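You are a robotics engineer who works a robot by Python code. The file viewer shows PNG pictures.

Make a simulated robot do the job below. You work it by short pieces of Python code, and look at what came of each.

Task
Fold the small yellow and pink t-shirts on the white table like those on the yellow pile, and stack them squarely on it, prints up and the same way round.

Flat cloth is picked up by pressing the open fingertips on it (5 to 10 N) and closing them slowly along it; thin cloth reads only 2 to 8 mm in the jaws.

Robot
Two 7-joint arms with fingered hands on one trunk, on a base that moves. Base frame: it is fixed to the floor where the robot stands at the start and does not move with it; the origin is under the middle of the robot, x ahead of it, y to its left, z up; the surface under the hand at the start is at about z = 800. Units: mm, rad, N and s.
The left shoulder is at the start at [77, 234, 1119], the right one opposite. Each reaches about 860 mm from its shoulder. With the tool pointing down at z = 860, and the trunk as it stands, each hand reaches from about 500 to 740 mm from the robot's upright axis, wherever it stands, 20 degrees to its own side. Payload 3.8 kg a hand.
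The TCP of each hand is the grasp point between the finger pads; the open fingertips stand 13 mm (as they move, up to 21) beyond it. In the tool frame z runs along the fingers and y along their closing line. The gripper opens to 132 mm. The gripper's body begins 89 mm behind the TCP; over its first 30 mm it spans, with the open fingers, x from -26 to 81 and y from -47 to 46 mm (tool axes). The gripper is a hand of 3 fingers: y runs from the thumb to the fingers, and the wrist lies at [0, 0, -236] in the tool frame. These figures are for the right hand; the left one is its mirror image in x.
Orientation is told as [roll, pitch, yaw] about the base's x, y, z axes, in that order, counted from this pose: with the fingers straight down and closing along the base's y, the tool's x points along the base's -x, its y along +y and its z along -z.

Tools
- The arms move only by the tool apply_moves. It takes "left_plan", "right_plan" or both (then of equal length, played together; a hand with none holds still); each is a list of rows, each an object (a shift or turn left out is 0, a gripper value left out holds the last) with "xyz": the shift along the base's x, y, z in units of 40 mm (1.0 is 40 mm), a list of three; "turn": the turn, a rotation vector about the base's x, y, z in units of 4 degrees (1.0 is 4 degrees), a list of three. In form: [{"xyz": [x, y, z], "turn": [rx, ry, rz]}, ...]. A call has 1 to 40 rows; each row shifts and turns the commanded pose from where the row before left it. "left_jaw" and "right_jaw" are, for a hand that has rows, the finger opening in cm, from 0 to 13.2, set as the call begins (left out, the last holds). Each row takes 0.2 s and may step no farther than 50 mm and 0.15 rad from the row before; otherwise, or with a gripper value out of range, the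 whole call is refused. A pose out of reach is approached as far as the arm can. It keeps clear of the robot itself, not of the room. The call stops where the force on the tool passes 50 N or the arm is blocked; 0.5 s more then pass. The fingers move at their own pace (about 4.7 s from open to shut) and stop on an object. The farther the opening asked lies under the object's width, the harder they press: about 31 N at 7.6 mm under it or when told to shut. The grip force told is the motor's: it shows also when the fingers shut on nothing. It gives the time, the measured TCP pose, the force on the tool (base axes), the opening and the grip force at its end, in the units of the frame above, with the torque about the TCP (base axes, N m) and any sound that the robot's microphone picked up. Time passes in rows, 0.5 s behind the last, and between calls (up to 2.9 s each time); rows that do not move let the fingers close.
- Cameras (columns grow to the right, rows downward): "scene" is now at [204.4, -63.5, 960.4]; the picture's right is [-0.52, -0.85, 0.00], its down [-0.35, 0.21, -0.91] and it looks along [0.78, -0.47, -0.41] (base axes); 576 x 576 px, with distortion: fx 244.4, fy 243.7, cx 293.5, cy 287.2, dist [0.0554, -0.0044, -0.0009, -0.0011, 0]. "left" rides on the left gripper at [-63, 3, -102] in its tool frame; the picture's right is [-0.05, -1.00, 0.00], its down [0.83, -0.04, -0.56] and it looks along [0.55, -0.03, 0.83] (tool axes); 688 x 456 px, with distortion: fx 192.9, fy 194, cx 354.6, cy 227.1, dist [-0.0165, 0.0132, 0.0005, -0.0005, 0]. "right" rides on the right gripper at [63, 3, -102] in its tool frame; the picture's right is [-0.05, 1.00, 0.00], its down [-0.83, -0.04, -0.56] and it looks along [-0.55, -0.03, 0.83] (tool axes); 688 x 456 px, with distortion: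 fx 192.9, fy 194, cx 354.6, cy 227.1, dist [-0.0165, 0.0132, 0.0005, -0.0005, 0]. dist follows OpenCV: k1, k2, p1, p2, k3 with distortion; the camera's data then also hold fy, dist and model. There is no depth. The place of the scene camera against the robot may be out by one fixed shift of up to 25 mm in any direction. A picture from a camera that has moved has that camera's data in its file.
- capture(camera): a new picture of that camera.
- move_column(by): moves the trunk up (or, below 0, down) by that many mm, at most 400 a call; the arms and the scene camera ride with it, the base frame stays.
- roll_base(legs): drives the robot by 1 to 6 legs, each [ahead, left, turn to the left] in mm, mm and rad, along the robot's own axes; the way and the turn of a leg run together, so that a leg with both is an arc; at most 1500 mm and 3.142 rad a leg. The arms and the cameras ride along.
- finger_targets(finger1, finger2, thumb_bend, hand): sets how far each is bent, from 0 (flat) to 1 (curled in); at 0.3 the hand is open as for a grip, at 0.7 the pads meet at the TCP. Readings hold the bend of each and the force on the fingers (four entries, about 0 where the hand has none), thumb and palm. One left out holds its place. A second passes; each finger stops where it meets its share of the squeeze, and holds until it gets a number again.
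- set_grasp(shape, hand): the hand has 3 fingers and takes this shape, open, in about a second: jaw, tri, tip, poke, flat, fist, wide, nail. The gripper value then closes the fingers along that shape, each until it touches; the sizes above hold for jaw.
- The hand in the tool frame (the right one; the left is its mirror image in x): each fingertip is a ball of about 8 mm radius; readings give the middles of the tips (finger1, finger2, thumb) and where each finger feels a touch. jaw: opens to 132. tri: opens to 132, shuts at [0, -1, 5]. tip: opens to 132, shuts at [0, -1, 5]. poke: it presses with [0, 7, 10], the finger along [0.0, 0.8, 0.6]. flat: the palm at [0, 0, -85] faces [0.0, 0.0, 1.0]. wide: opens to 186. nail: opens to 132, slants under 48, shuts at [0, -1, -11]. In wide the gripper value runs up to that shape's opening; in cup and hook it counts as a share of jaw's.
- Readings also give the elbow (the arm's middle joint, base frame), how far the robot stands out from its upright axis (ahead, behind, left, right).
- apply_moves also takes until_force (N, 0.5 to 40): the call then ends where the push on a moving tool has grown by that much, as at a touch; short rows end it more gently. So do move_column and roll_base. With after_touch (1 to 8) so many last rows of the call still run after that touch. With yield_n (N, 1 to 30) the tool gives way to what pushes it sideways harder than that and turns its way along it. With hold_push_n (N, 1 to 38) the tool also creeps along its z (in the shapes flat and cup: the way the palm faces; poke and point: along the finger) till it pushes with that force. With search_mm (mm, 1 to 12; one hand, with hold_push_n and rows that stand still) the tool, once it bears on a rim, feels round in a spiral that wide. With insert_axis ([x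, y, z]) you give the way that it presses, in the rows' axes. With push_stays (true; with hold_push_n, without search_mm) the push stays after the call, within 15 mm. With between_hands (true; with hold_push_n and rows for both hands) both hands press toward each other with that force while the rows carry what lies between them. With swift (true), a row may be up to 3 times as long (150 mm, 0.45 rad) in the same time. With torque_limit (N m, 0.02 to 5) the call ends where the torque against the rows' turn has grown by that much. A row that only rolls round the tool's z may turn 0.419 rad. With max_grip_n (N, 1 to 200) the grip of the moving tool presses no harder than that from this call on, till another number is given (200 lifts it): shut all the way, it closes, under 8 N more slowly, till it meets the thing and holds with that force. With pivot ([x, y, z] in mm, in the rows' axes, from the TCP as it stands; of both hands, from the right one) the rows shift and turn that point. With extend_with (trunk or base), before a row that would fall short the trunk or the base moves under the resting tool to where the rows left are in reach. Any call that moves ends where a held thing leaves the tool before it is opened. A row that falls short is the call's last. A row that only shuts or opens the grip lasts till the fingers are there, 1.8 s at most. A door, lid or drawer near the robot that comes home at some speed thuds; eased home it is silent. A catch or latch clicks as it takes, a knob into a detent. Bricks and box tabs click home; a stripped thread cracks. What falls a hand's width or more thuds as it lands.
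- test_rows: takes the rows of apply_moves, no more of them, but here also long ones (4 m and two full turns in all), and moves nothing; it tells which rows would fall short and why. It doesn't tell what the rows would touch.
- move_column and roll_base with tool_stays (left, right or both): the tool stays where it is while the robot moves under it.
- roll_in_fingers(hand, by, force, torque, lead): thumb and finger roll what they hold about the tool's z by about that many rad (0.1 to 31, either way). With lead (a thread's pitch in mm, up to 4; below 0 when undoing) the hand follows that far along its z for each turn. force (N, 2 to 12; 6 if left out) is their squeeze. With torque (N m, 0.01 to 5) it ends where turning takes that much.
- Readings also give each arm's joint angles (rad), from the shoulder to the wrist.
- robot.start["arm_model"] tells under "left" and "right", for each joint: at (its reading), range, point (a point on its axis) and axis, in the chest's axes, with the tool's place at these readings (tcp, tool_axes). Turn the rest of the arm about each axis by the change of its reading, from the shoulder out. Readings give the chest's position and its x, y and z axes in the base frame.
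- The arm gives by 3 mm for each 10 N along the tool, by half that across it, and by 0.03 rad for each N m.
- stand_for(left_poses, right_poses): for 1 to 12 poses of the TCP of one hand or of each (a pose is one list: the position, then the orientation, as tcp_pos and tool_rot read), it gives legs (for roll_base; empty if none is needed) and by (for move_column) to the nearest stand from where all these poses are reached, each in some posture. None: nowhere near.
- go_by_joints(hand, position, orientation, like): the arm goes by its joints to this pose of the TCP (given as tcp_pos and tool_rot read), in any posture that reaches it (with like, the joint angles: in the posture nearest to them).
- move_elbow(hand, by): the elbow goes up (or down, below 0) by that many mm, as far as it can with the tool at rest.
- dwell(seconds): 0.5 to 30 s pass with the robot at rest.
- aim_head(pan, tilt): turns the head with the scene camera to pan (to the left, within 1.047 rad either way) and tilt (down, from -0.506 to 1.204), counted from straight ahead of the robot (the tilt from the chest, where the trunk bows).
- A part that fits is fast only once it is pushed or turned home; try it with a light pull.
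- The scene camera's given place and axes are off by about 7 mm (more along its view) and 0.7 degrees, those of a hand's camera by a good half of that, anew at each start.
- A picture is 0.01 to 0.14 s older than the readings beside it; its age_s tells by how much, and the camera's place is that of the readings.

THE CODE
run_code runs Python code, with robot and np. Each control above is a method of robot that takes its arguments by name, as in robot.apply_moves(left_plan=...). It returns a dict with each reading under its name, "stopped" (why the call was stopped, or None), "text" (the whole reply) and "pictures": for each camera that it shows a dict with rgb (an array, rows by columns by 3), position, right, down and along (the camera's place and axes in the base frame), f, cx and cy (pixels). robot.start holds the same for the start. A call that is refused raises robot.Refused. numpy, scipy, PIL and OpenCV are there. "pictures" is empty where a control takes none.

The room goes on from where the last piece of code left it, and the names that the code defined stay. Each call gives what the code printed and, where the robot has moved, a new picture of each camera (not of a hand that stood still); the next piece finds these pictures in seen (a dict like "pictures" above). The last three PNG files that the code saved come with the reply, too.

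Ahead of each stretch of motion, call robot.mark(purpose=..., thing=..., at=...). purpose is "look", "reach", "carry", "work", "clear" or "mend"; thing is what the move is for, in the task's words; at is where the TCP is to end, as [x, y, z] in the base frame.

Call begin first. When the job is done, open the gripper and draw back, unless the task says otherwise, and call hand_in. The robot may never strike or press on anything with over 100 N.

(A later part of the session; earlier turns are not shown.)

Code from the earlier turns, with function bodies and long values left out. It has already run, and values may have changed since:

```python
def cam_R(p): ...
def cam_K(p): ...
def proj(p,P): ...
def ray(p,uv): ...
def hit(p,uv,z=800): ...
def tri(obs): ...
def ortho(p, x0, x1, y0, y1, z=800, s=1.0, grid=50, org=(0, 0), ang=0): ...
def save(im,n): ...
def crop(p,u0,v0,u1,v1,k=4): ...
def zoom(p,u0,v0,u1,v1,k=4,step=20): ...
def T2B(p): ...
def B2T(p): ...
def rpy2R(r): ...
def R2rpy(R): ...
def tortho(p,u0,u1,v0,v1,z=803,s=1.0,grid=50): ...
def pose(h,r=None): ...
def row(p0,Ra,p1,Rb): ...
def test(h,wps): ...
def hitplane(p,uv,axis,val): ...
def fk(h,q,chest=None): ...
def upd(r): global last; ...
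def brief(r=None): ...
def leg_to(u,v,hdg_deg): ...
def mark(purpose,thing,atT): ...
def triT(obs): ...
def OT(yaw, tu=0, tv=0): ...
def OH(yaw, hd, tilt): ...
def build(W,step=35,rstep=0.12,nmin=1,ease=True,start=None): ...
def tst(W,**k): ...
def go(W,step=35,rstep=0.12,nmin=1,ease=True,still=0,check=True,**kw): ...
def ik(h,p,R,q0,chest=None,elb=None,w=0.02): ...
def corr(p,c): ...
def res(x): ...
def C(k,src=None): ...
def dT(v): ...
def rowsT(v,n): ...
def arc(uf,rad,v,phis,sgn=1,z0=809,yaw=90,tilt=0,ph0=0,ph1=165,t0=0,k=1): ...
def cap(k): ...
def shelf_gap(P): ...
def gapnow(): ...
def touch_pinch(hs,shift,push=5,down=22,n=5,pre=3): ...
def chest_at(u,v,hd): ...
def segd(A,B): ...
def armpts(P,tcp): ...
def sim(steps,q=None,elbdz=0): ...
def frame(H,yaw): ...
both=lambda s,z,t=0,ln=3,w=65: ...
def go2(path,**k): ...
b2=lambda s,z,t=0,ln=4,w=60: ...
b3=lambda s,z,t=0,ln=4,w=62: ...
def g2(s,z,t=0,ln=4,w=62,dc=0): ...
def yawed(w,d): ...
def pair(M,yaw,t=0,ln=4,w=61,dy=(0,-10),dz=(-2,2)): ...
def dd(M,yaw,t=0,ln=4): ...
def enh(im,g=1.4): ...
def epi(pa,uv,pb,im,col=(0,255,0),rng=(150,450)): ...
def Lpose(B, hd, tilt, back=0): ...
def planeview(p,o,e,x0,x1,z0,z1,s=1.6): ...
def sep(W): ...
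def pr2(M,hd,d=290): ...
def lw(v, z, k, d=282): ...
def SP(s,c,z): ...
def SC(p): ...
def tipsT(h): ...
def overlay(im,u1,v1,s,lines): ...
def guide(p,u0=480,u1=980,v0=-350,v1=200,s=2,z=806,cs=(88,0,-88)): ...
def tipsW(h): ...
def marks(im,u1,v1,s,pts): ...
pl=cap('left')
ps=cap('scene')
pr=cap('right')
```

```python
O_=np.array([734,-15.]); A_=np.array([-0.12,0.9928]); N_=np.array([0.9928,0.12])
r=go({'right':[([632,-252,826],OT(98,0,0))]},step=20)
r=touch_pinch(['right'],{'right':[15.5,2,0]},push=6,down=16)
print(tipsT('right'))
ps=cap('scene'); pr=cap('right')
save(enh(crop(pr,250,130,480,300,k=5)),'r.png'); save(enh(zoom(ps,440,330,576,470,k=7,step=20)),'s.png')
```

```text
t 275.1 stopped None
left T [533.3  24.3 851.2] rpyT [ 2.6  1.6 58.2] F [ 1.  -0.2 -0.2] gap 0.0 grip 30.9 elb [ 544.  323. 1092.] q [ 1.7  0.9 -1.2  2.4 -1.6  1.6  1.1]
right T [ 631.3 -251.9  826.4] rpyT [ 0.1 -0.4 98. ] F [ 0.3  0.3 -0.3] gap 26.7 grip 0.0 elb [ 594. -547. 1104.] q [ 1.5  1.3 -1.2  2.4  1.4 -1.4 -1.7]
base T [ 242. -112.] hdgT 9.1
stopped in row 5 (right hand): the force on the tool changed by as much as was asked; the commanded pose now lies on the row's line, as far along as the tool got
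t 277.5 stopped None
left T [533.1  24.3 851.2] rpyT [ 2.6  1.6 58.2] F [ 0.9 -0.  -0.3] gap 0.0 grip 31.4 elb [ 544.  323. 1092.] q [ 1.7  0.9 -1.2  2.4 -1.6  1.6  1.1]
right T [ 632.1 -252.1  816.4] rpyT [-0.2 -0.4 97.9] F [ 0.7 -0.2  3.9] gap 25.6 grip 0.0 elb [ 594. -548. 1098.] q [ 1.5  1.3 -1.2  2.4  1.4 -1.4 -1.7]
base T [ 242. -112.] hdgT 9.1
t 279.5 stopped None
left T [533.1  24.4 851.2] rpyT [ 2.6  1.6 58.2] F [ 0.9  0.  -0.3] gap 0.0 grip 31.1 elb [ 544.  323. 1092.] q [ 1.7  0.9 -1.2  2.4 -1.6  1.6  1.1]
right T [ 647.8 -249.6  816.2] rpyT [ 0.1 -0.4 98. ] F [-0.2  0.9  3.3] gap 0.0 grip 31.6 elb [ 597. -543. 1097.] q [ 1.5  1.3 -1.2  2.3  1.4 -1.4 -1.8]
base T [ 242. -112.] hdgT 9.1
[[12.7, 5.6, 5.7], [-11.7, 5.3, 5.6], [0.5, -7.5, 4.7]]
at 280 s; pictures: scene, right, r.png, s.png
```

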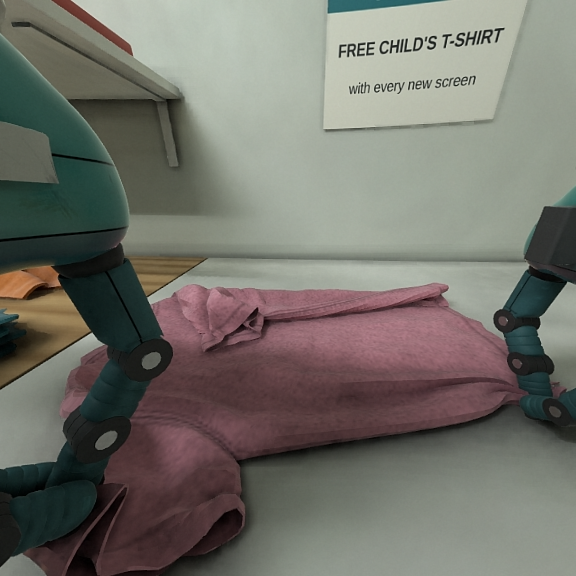

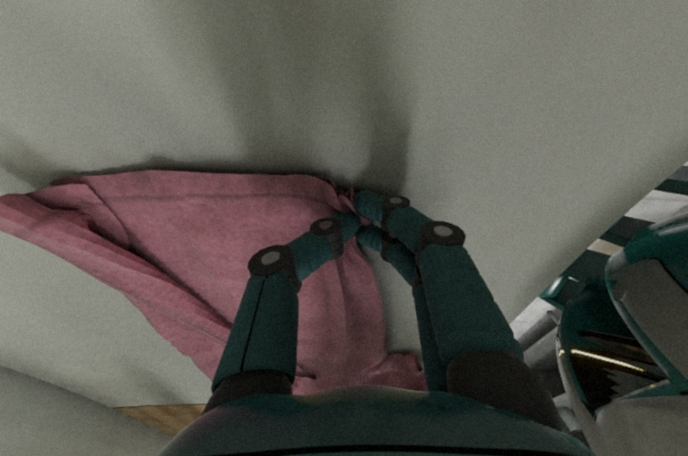

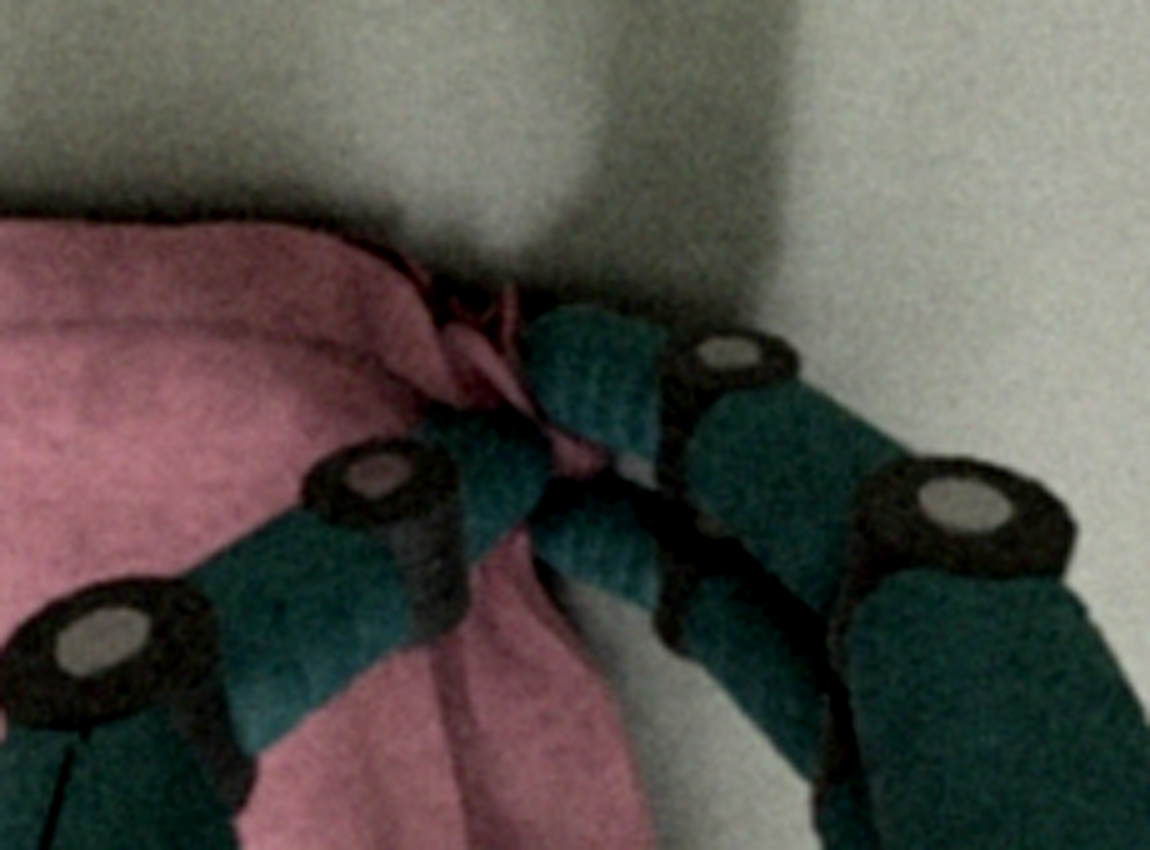

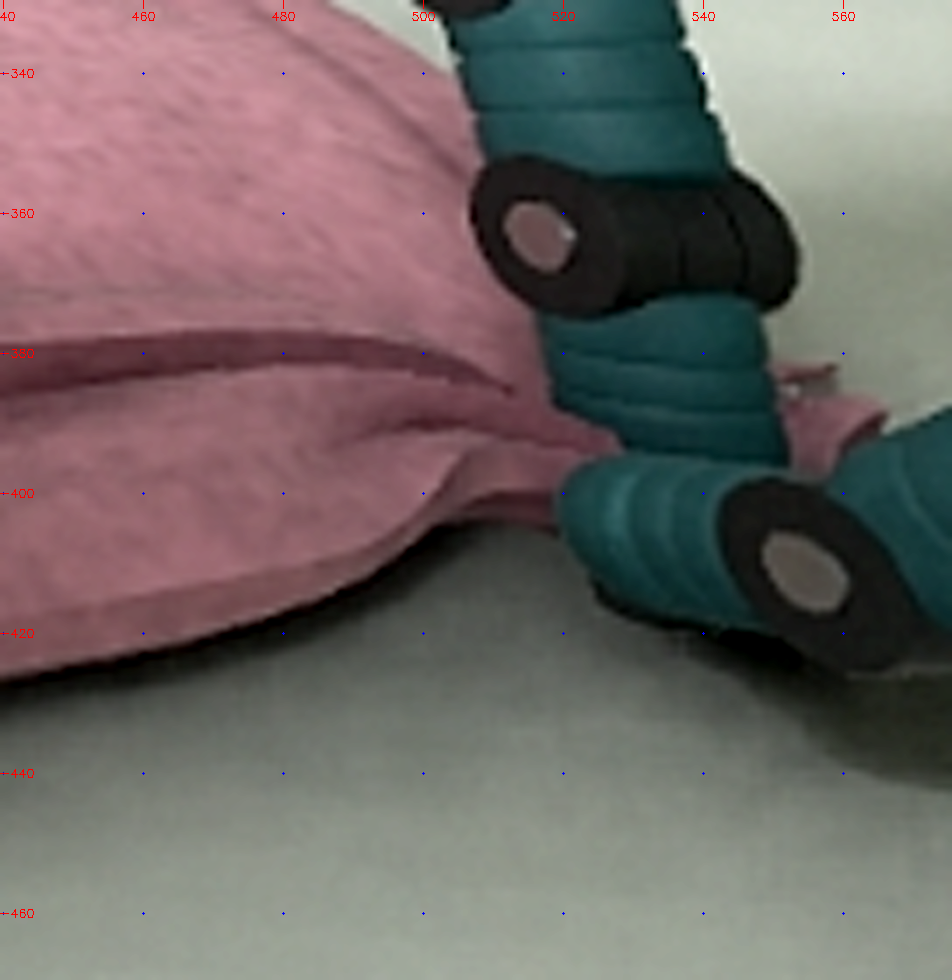

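```python
mark('work','pink t-shirt near side fold',SP(70,12,848))
LA=[(SP(65,-178,880),OT(72,-5,0)),(SP(67,-140,908),OT(90,-10,3)),(SP(68,-90,920),OT(105,-15,6)),(SP(69,-42,908),OT(116,-20,8)),(SP(70,-8,880),OT(123,-25,8)),(SP(70,10,850),OT(127,-28,8))]
RA=[(SP(-224,-110,832),OT(98,-6,0)),(SP(-224,-100,849),OT(98,-15,0)),(SP(-224,-85,857),OT(98,-24,0)),(SP(-224,-70,854),OT(98,-32,0)),(SP(-224,-63,843),OT(98,-37,0)),(SP(-224,-62,832),OT(98,-38,0))]
r=go({'left':LA,'right':RA},step=22)
print(gapnow())
ps=cap('scene'); pl=cap('left'); pr=cap('right')
save(guide(pl),'l.png'); save(guide(pr),'r.png'); save(guide(ps),'s.png')
```

```text
t 283.0 stopped None
left T [736.   55.6 849.9] rpyT [ 18.6 -22.8 123.1] F [1.7 0.2 0.8] gap 0.0 grip 31.1 elb [ 600.  186. 1109.] q [ 1.9  0.5 -1.5  0.9 -1.2  1.9  1.3]
right T [ 698.6 -245.7  830.5] rpyT [37.3 -4.8 96.1] F [-1.7  1.6  0. ] gap 0.0 grip 31.1 elb [ 644. -465. 1063.] q [ 1.6  1.  -1.2  1.4  2.  -1.8 -2.3]
base T [ 242. -112.] hdgT 9.1
100
at 283 s; pictures: scene, right, left, l.png, r.png, s.png
```

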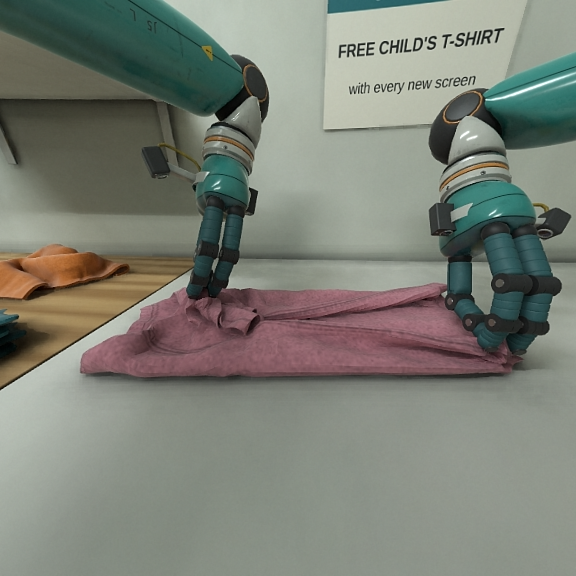

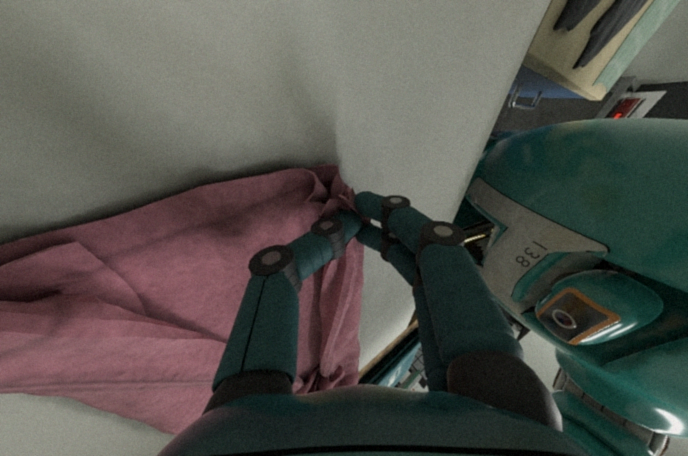

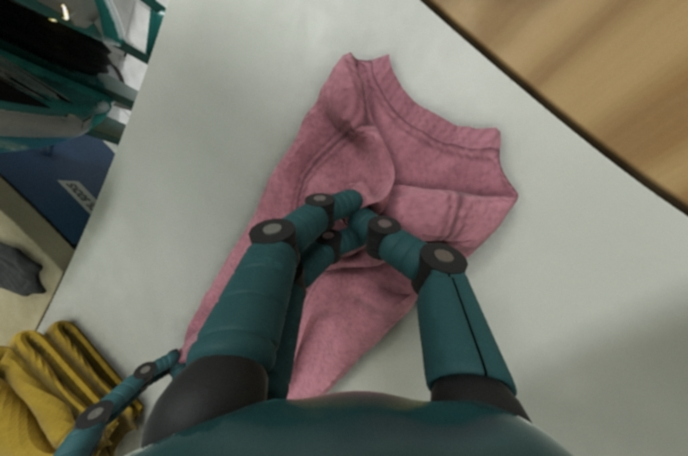

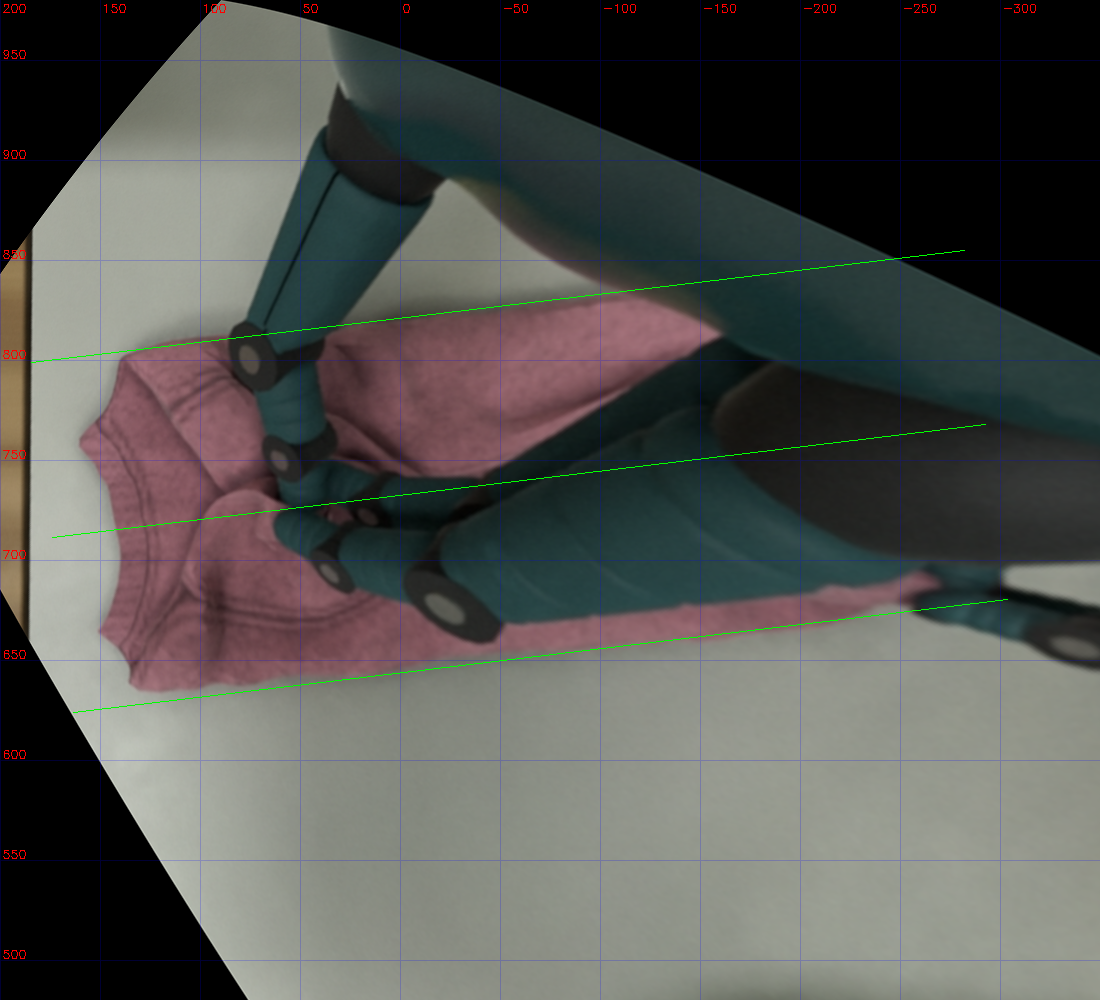

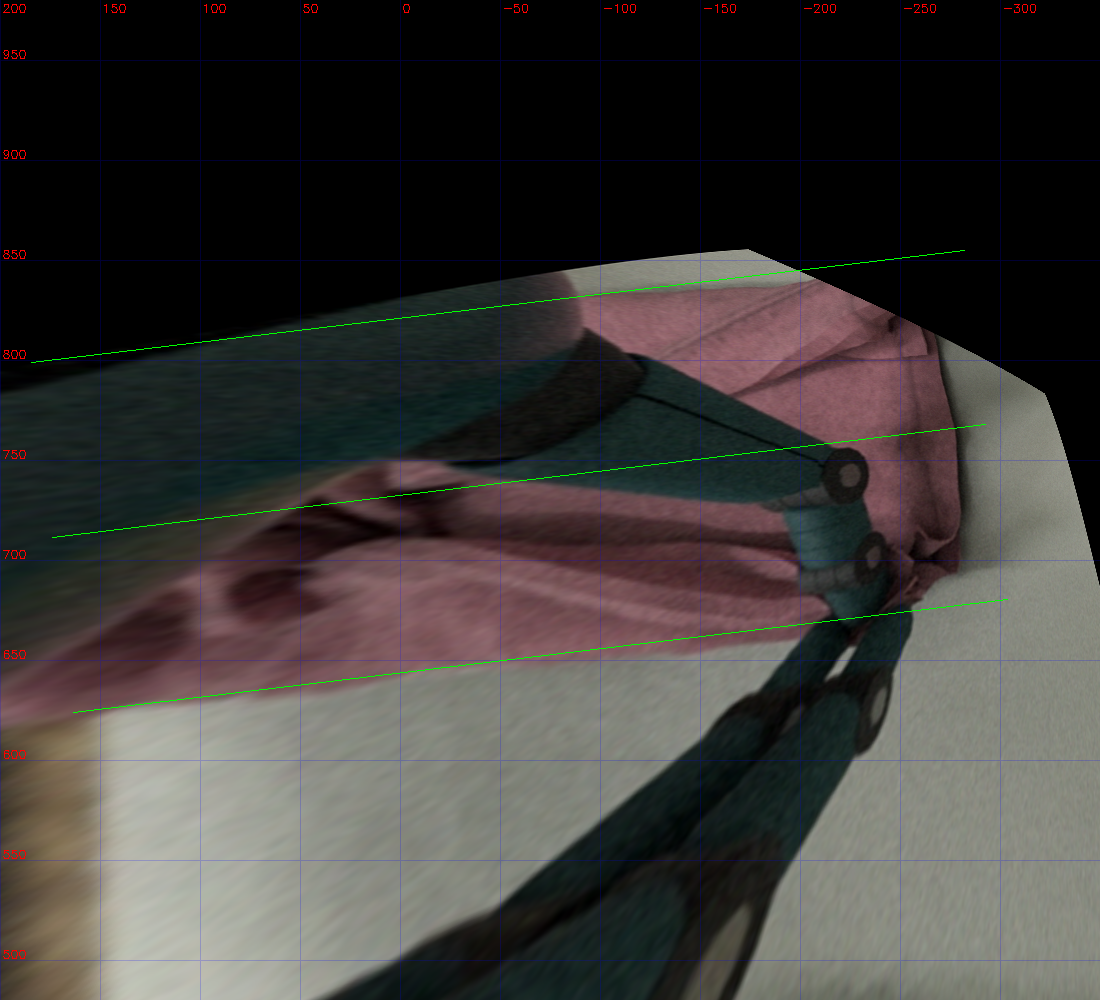

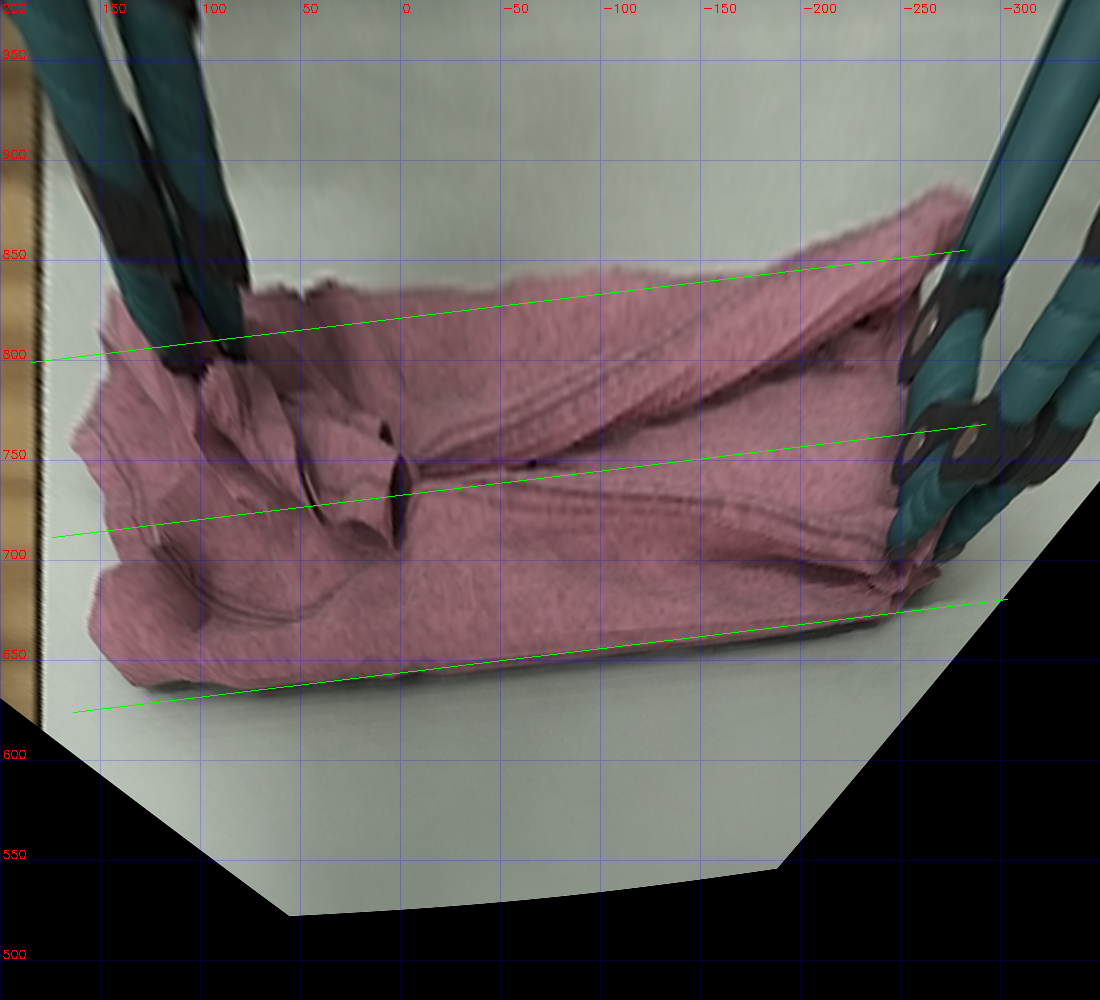

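```python
save(enh(zoom(pr,260,140,420,300,k=7,step=10)),'r.png'); save(enh(zoom(ps,400,290,560,400,k=8,step=10)),'s.png'); save(enh(zoom(ps,130,260,300,370,k=7,step=10)),'l.png')
```

```text
at 283 s; pictures: r.png, s.png, l.png
```

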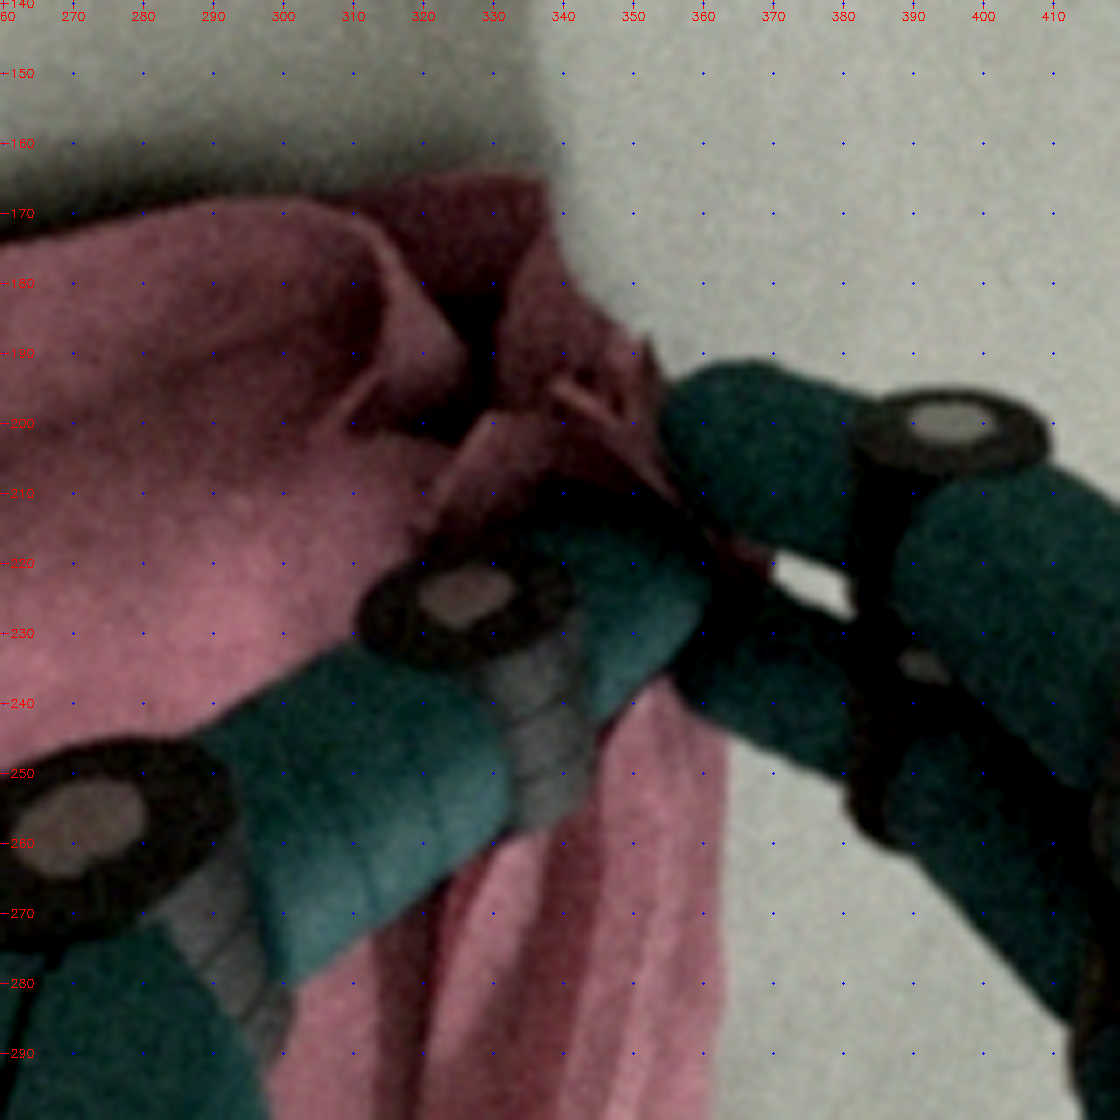

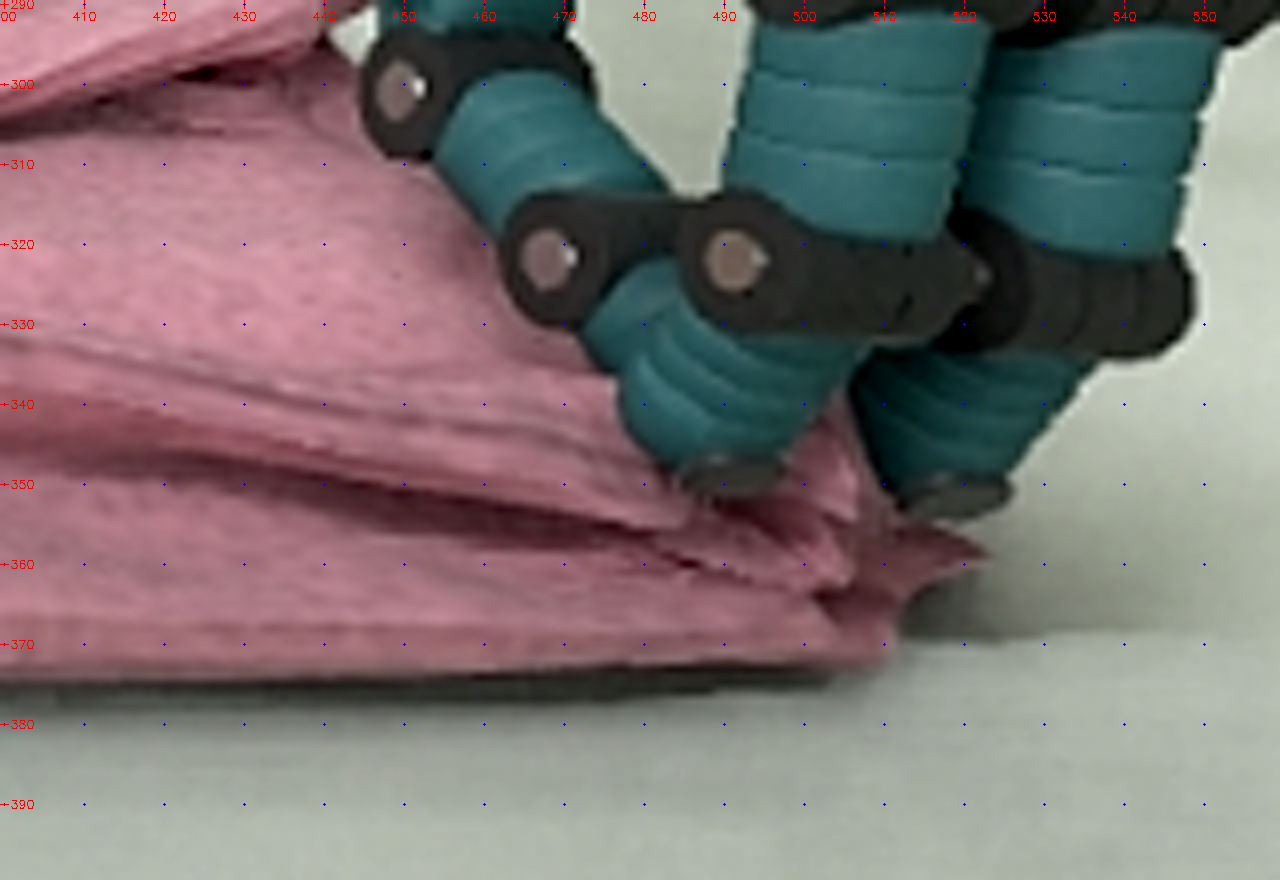

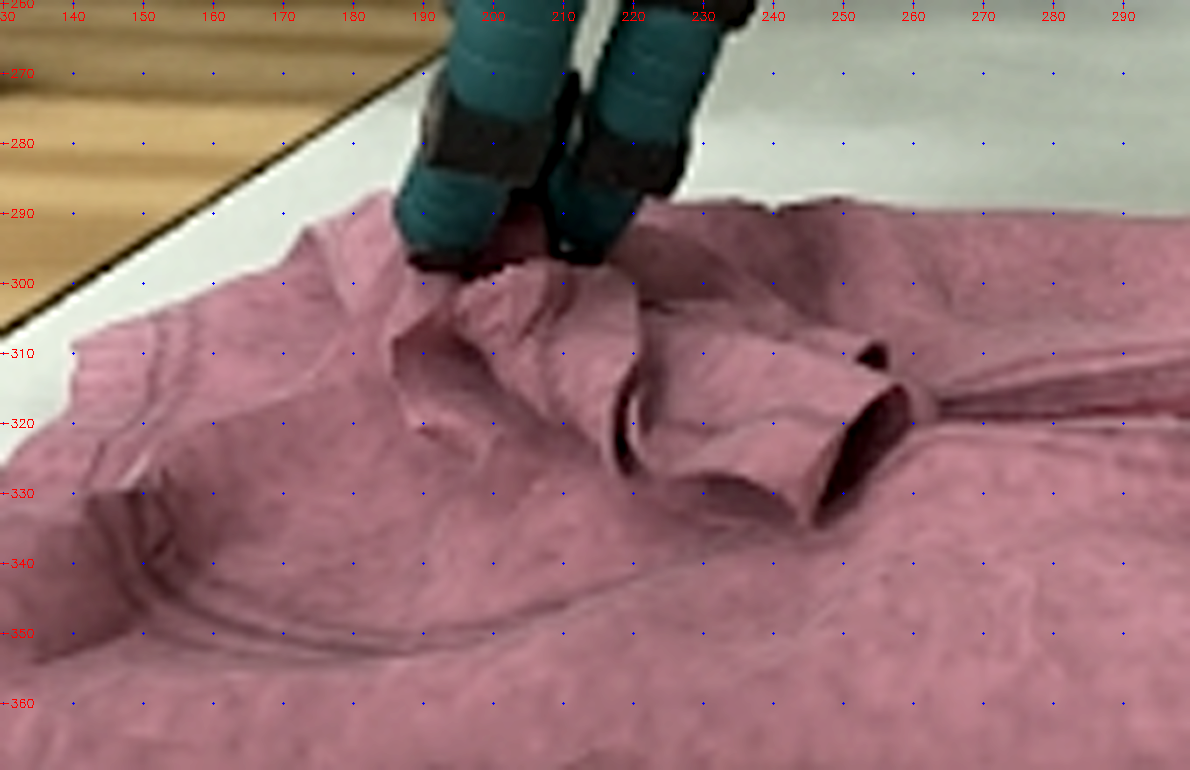

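```python
RL=OT(127,-28,8); RR=OT(98,-38,0)
pL=np.array(SP(70,12,838)); pR=np.array(SP(-224,-62,834))
r=go({'left':[(list(pL),RL)],'right':[(list(pR),RR)]},step=15)
mark('clear','pink t-shirt',[770,40,915])
r=go({'left':[(list(pL),RL)],'right':[(list(pR),RR)]},nmin=1,still=3,left_jaw=1.6,right_jaw=1.5)
r=go({'left':[(list(pL+[18,4,14]),OT(125,-24,8)),(list(pL+[34,4,45]),OT(112,-12,6)),([760,20,915],OT(96,0,0))],
      'right':[(list(pR+[16,2,9]),OT(98,-35,0)),(list(pR+[38,4,30]),OT(98,-25,0)),([750,-245,905],OT(98,0,0))]},step=22)
print(gapnow())
ps=cap('scene'); pl=cap('left'); pr=cap('right')
save(guide(pl),'l.png'); save(guide(pr),'r.png'); save(enh(zoom(ps,70,260,550,390,k=3,step=20)),'s.png')
```

```text
t 283.9 stopped None
left T [737.8  55.7 838.2] rpyT [ 18.4 -22.7 123.5] F [1.3 0.2 0.9] gap 0.0 grip 31.1 elb [ 601.  183. 1102.] q [ 1.9  0.5 -1.5  0.9 -1.2  1.8  1.3]
right T [ 699.2 -244.6  833.8] rpyT [37.8 -4.8 96.7] F [-1.9  1.2 -0.7] gap 0.0 grip 30.4 elb [ 645. -462. 1064.] q [ 1.6  1.  -1.2  1.4  2.  -1.8 -2.3]
base T [ 242. -112.] hdgT 9.1
t 285.6 stopped None
left T [737.2  56.5 838.3] rpyT [ 18.7 -23.1 123.1] F [1.5 0.3 0.9] gap 15.0 grip 12.7 elb [ 601.  182. 1102.] q [ 1.9  0.5 -1.5  0.9 -1.2  1.8  1.3]
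right T [ 699.2 -244.5  833.7] rpyT [37.8 -5.3 96.2] F [-2.   1.3 -0.5] gap 13.7 grip 6.4 elb [ 645. -464. 1063.] q [ 1.6  1.  -1.2  1.4  2.  -1.8 -2.3]
base T [ 242. -112.] hdgT 9.1
t 287.1 stopped stopped in row 4 (left hand): the held thing left the tool; the commanded pose is now the measured one
left T [764.4  60.6 866.1] rpyT [ 12.7 -15.5 117.4] F [1.2 0.2 0.4] gap 13.5 grip 0.1 elb [ 598.  202. 1128.] q [ 2.   0.6 -1.5  1.  -1.3  1.8  1.2]
right T [ 726.8 -241.6  853. ] rpyT [30.5 -3.7 96.8] F [-1.   1.3 -0.9] gap 7.9 grip 0.4 elb [ 648. -461. 1084.] q [ 1.6  1.  -1.2  1.4  1.9 -1.8 -2.3]
base T [ 242. -112.] hdgT 9.1
91
at 287 s; pictures: scene, right, left, l.png, r.png, s.png
```

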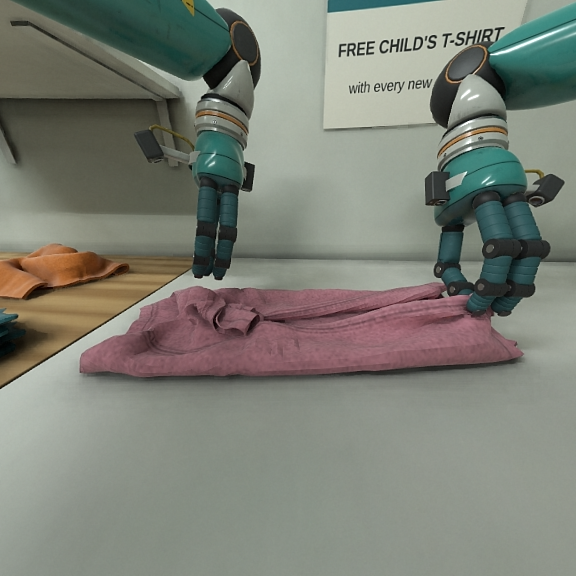

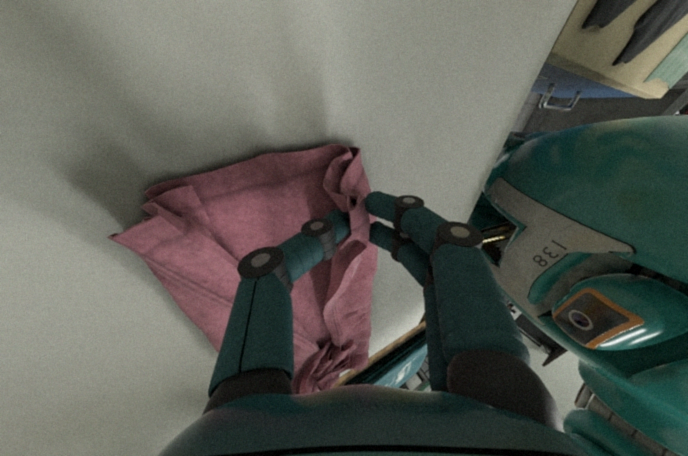

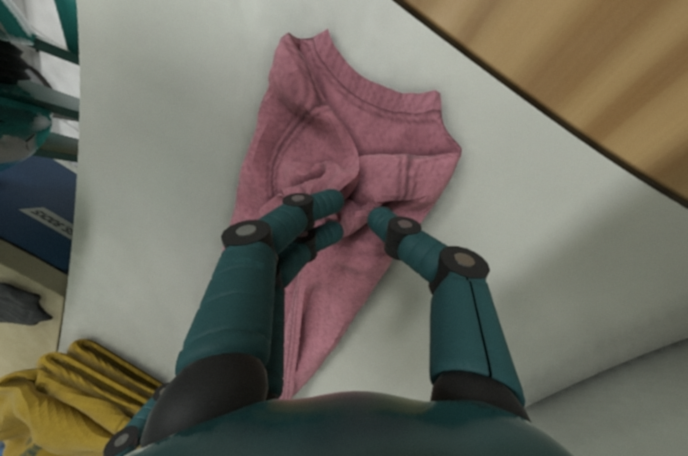

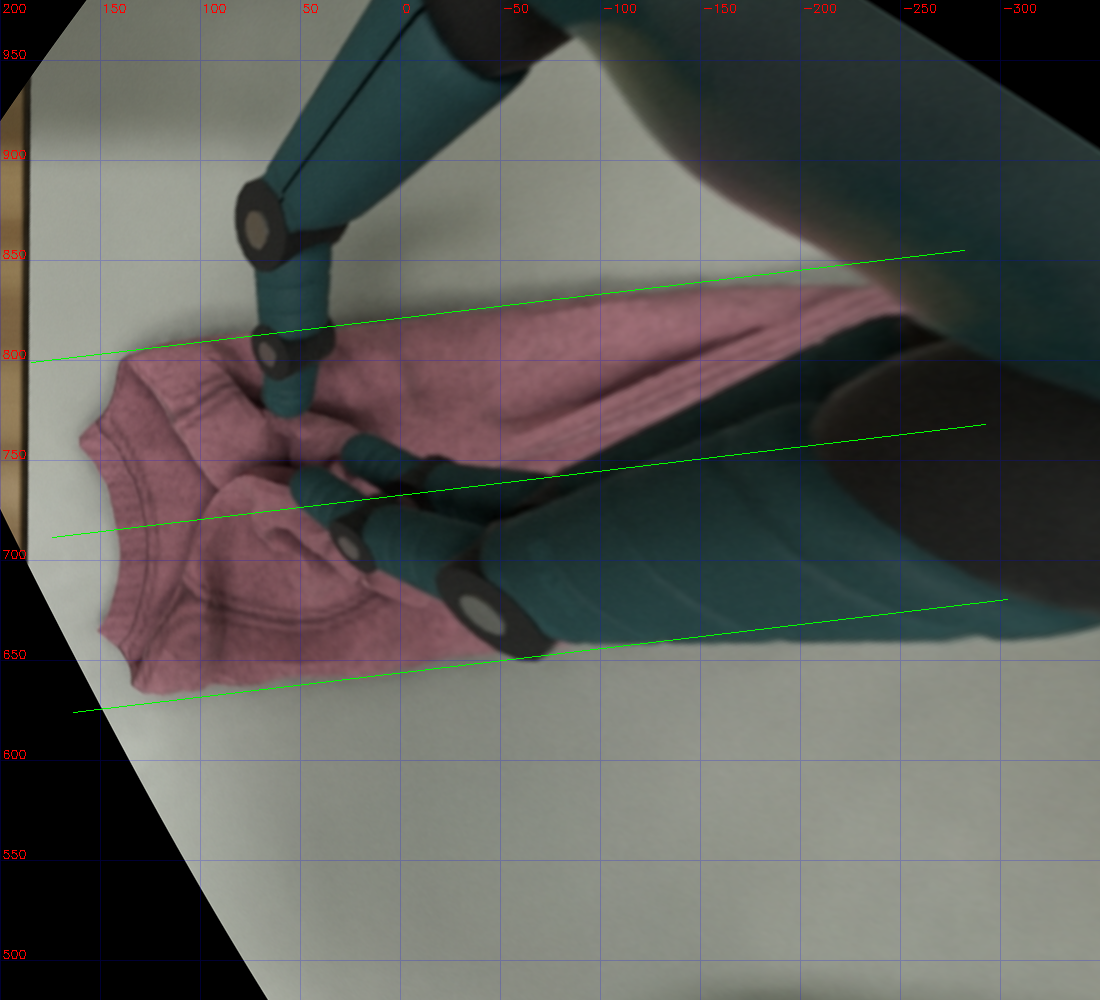

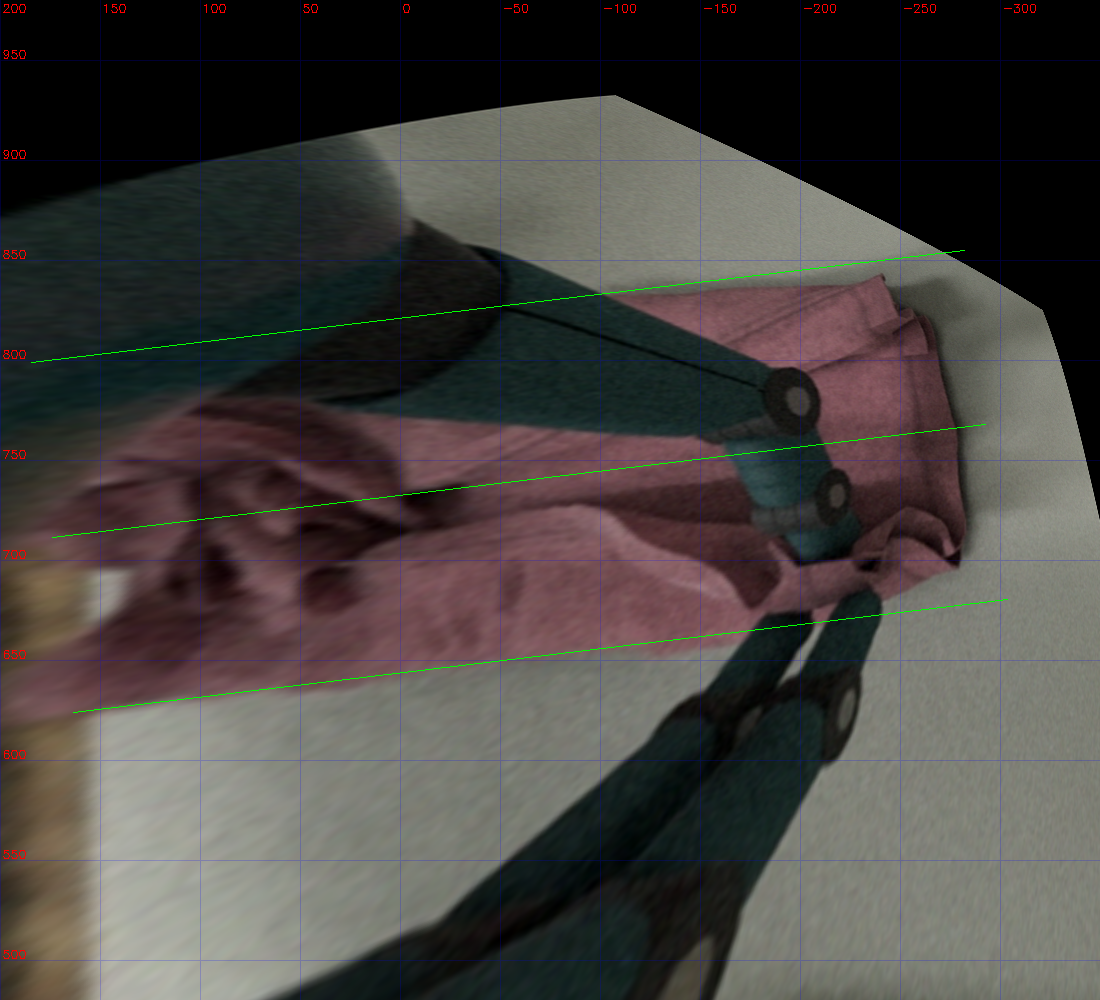

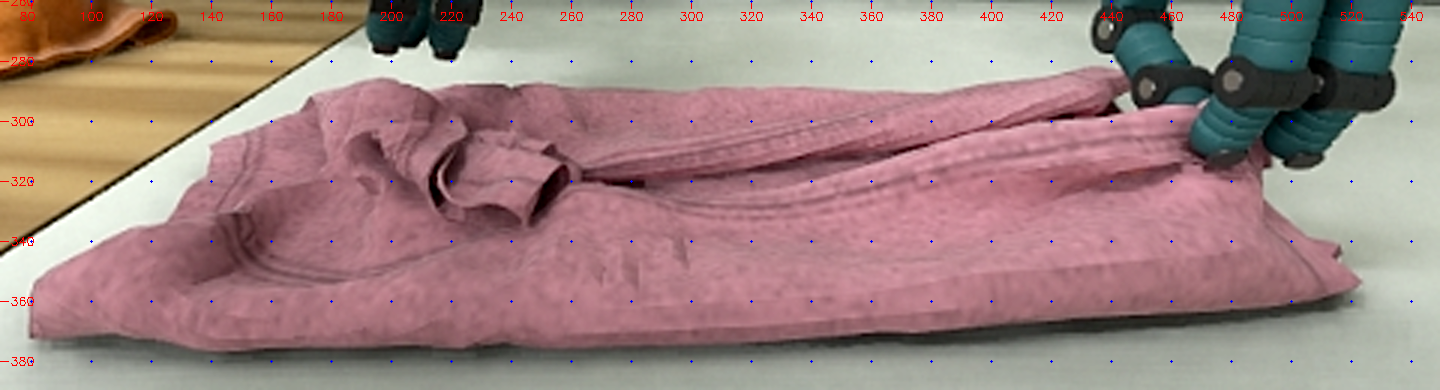

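```python
r=go({'right':[([724,-244,840],OT(97,-30,0)),([722,-245,831],OT(97,-30,0))]},step=12)
r=go({'right':[([722,-245,831],OT(97,-30,0))]},nmin=1,still=2,right_jaw=2.8)
r=go({'left':[([763,58,880],OT(110,-10,4)),([755,45,897],OT(102,-5,2)),([735,20,915],OT(96,0,0))],
      'right':[([736,-245,842],OT(97,-27,0)),([748,-250,870],OT(97,-15,0)),([750,-262,905],OT(98,0,0))]},step=22,left_jaw=2.8)
print(gapnow())
ps=cap('scene'); pl=cap('left'); pr=cap('right')
save(guide(pl),'l.png'); save(guide(pr),'r.png'); save(enh(zoom(ps,70,260,550,390,k=3,step=20)),'s.png')
```

```text
t 288.3 stopped None
left T [764.7  60.6 865.9] rpyT [ 12.8 -15.6 117.5] F [1.2 0.2 0.6] gap 14.4 grip 0.1 elb [ 598.  201. 1128.] q [ 2.   0.6 -1.5  1.  -1.3  1.8  1.2]
right T [ 722.  -245.1  830.2] rpyT [30.  -3.7 96.3] F [-1.7  1.4 -0.5] gap 7.9 grip 0.0 elb [ 644. -467. 1074.] q [ 1.6  1.  -1.2  1.5  1.9 -1.8 -2.3]
base T [ 242. -112.] hdgT 9.1
t 289.3 stopped None
left T [764.7  60.6 865.8] rpyT [ 12.8 -15.6 117.4] F [1.2 0.2 0.6] gap 14.4 grip 0.1 elb [ 598.  201. 1128.] q [ 2.   0.6 -1.5  1.  -1.3  1.8  1.2]
right T [ 722.2 -245.2  831.1] rpyT [29.5 -3.2 95.7] F [-1.3  1.2 -0.8] gap 26.7 grip 0.1 elb [ 644. -468. 1075.] q [ 1.6  1.  -1.2  1.5  1.9 -1.8 -2.3]
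base T [ 242. -112.] hdgT 9.1
t 291.4 stopped None
left T [734.6  20.  915.3] rpyT [ 0.1 -0.1 96.1] F [ 0.9  0.  -0.1] gap 26.2 grip 0.0 elb [ 573.  270. 1164.] q [ 2.   0.8 -1.4  1.6 -1.4  1.5  1.2]
right T [ 750.3 -261.9  905.6] rpyT [ 0.   0.  98.1] F [ 0.2  0.2 -0.7] gap 27.0 grip 0.1 elb [ 610. -526. 1137.] q [ 1.7  1.3 -1.1  1.9  1.7 -1.6 -2.1]
base T [ 242. -112.] hdgT 9.1
119
at 291 s; pictures: scene, right, left, l.png, r.png, s.png
```

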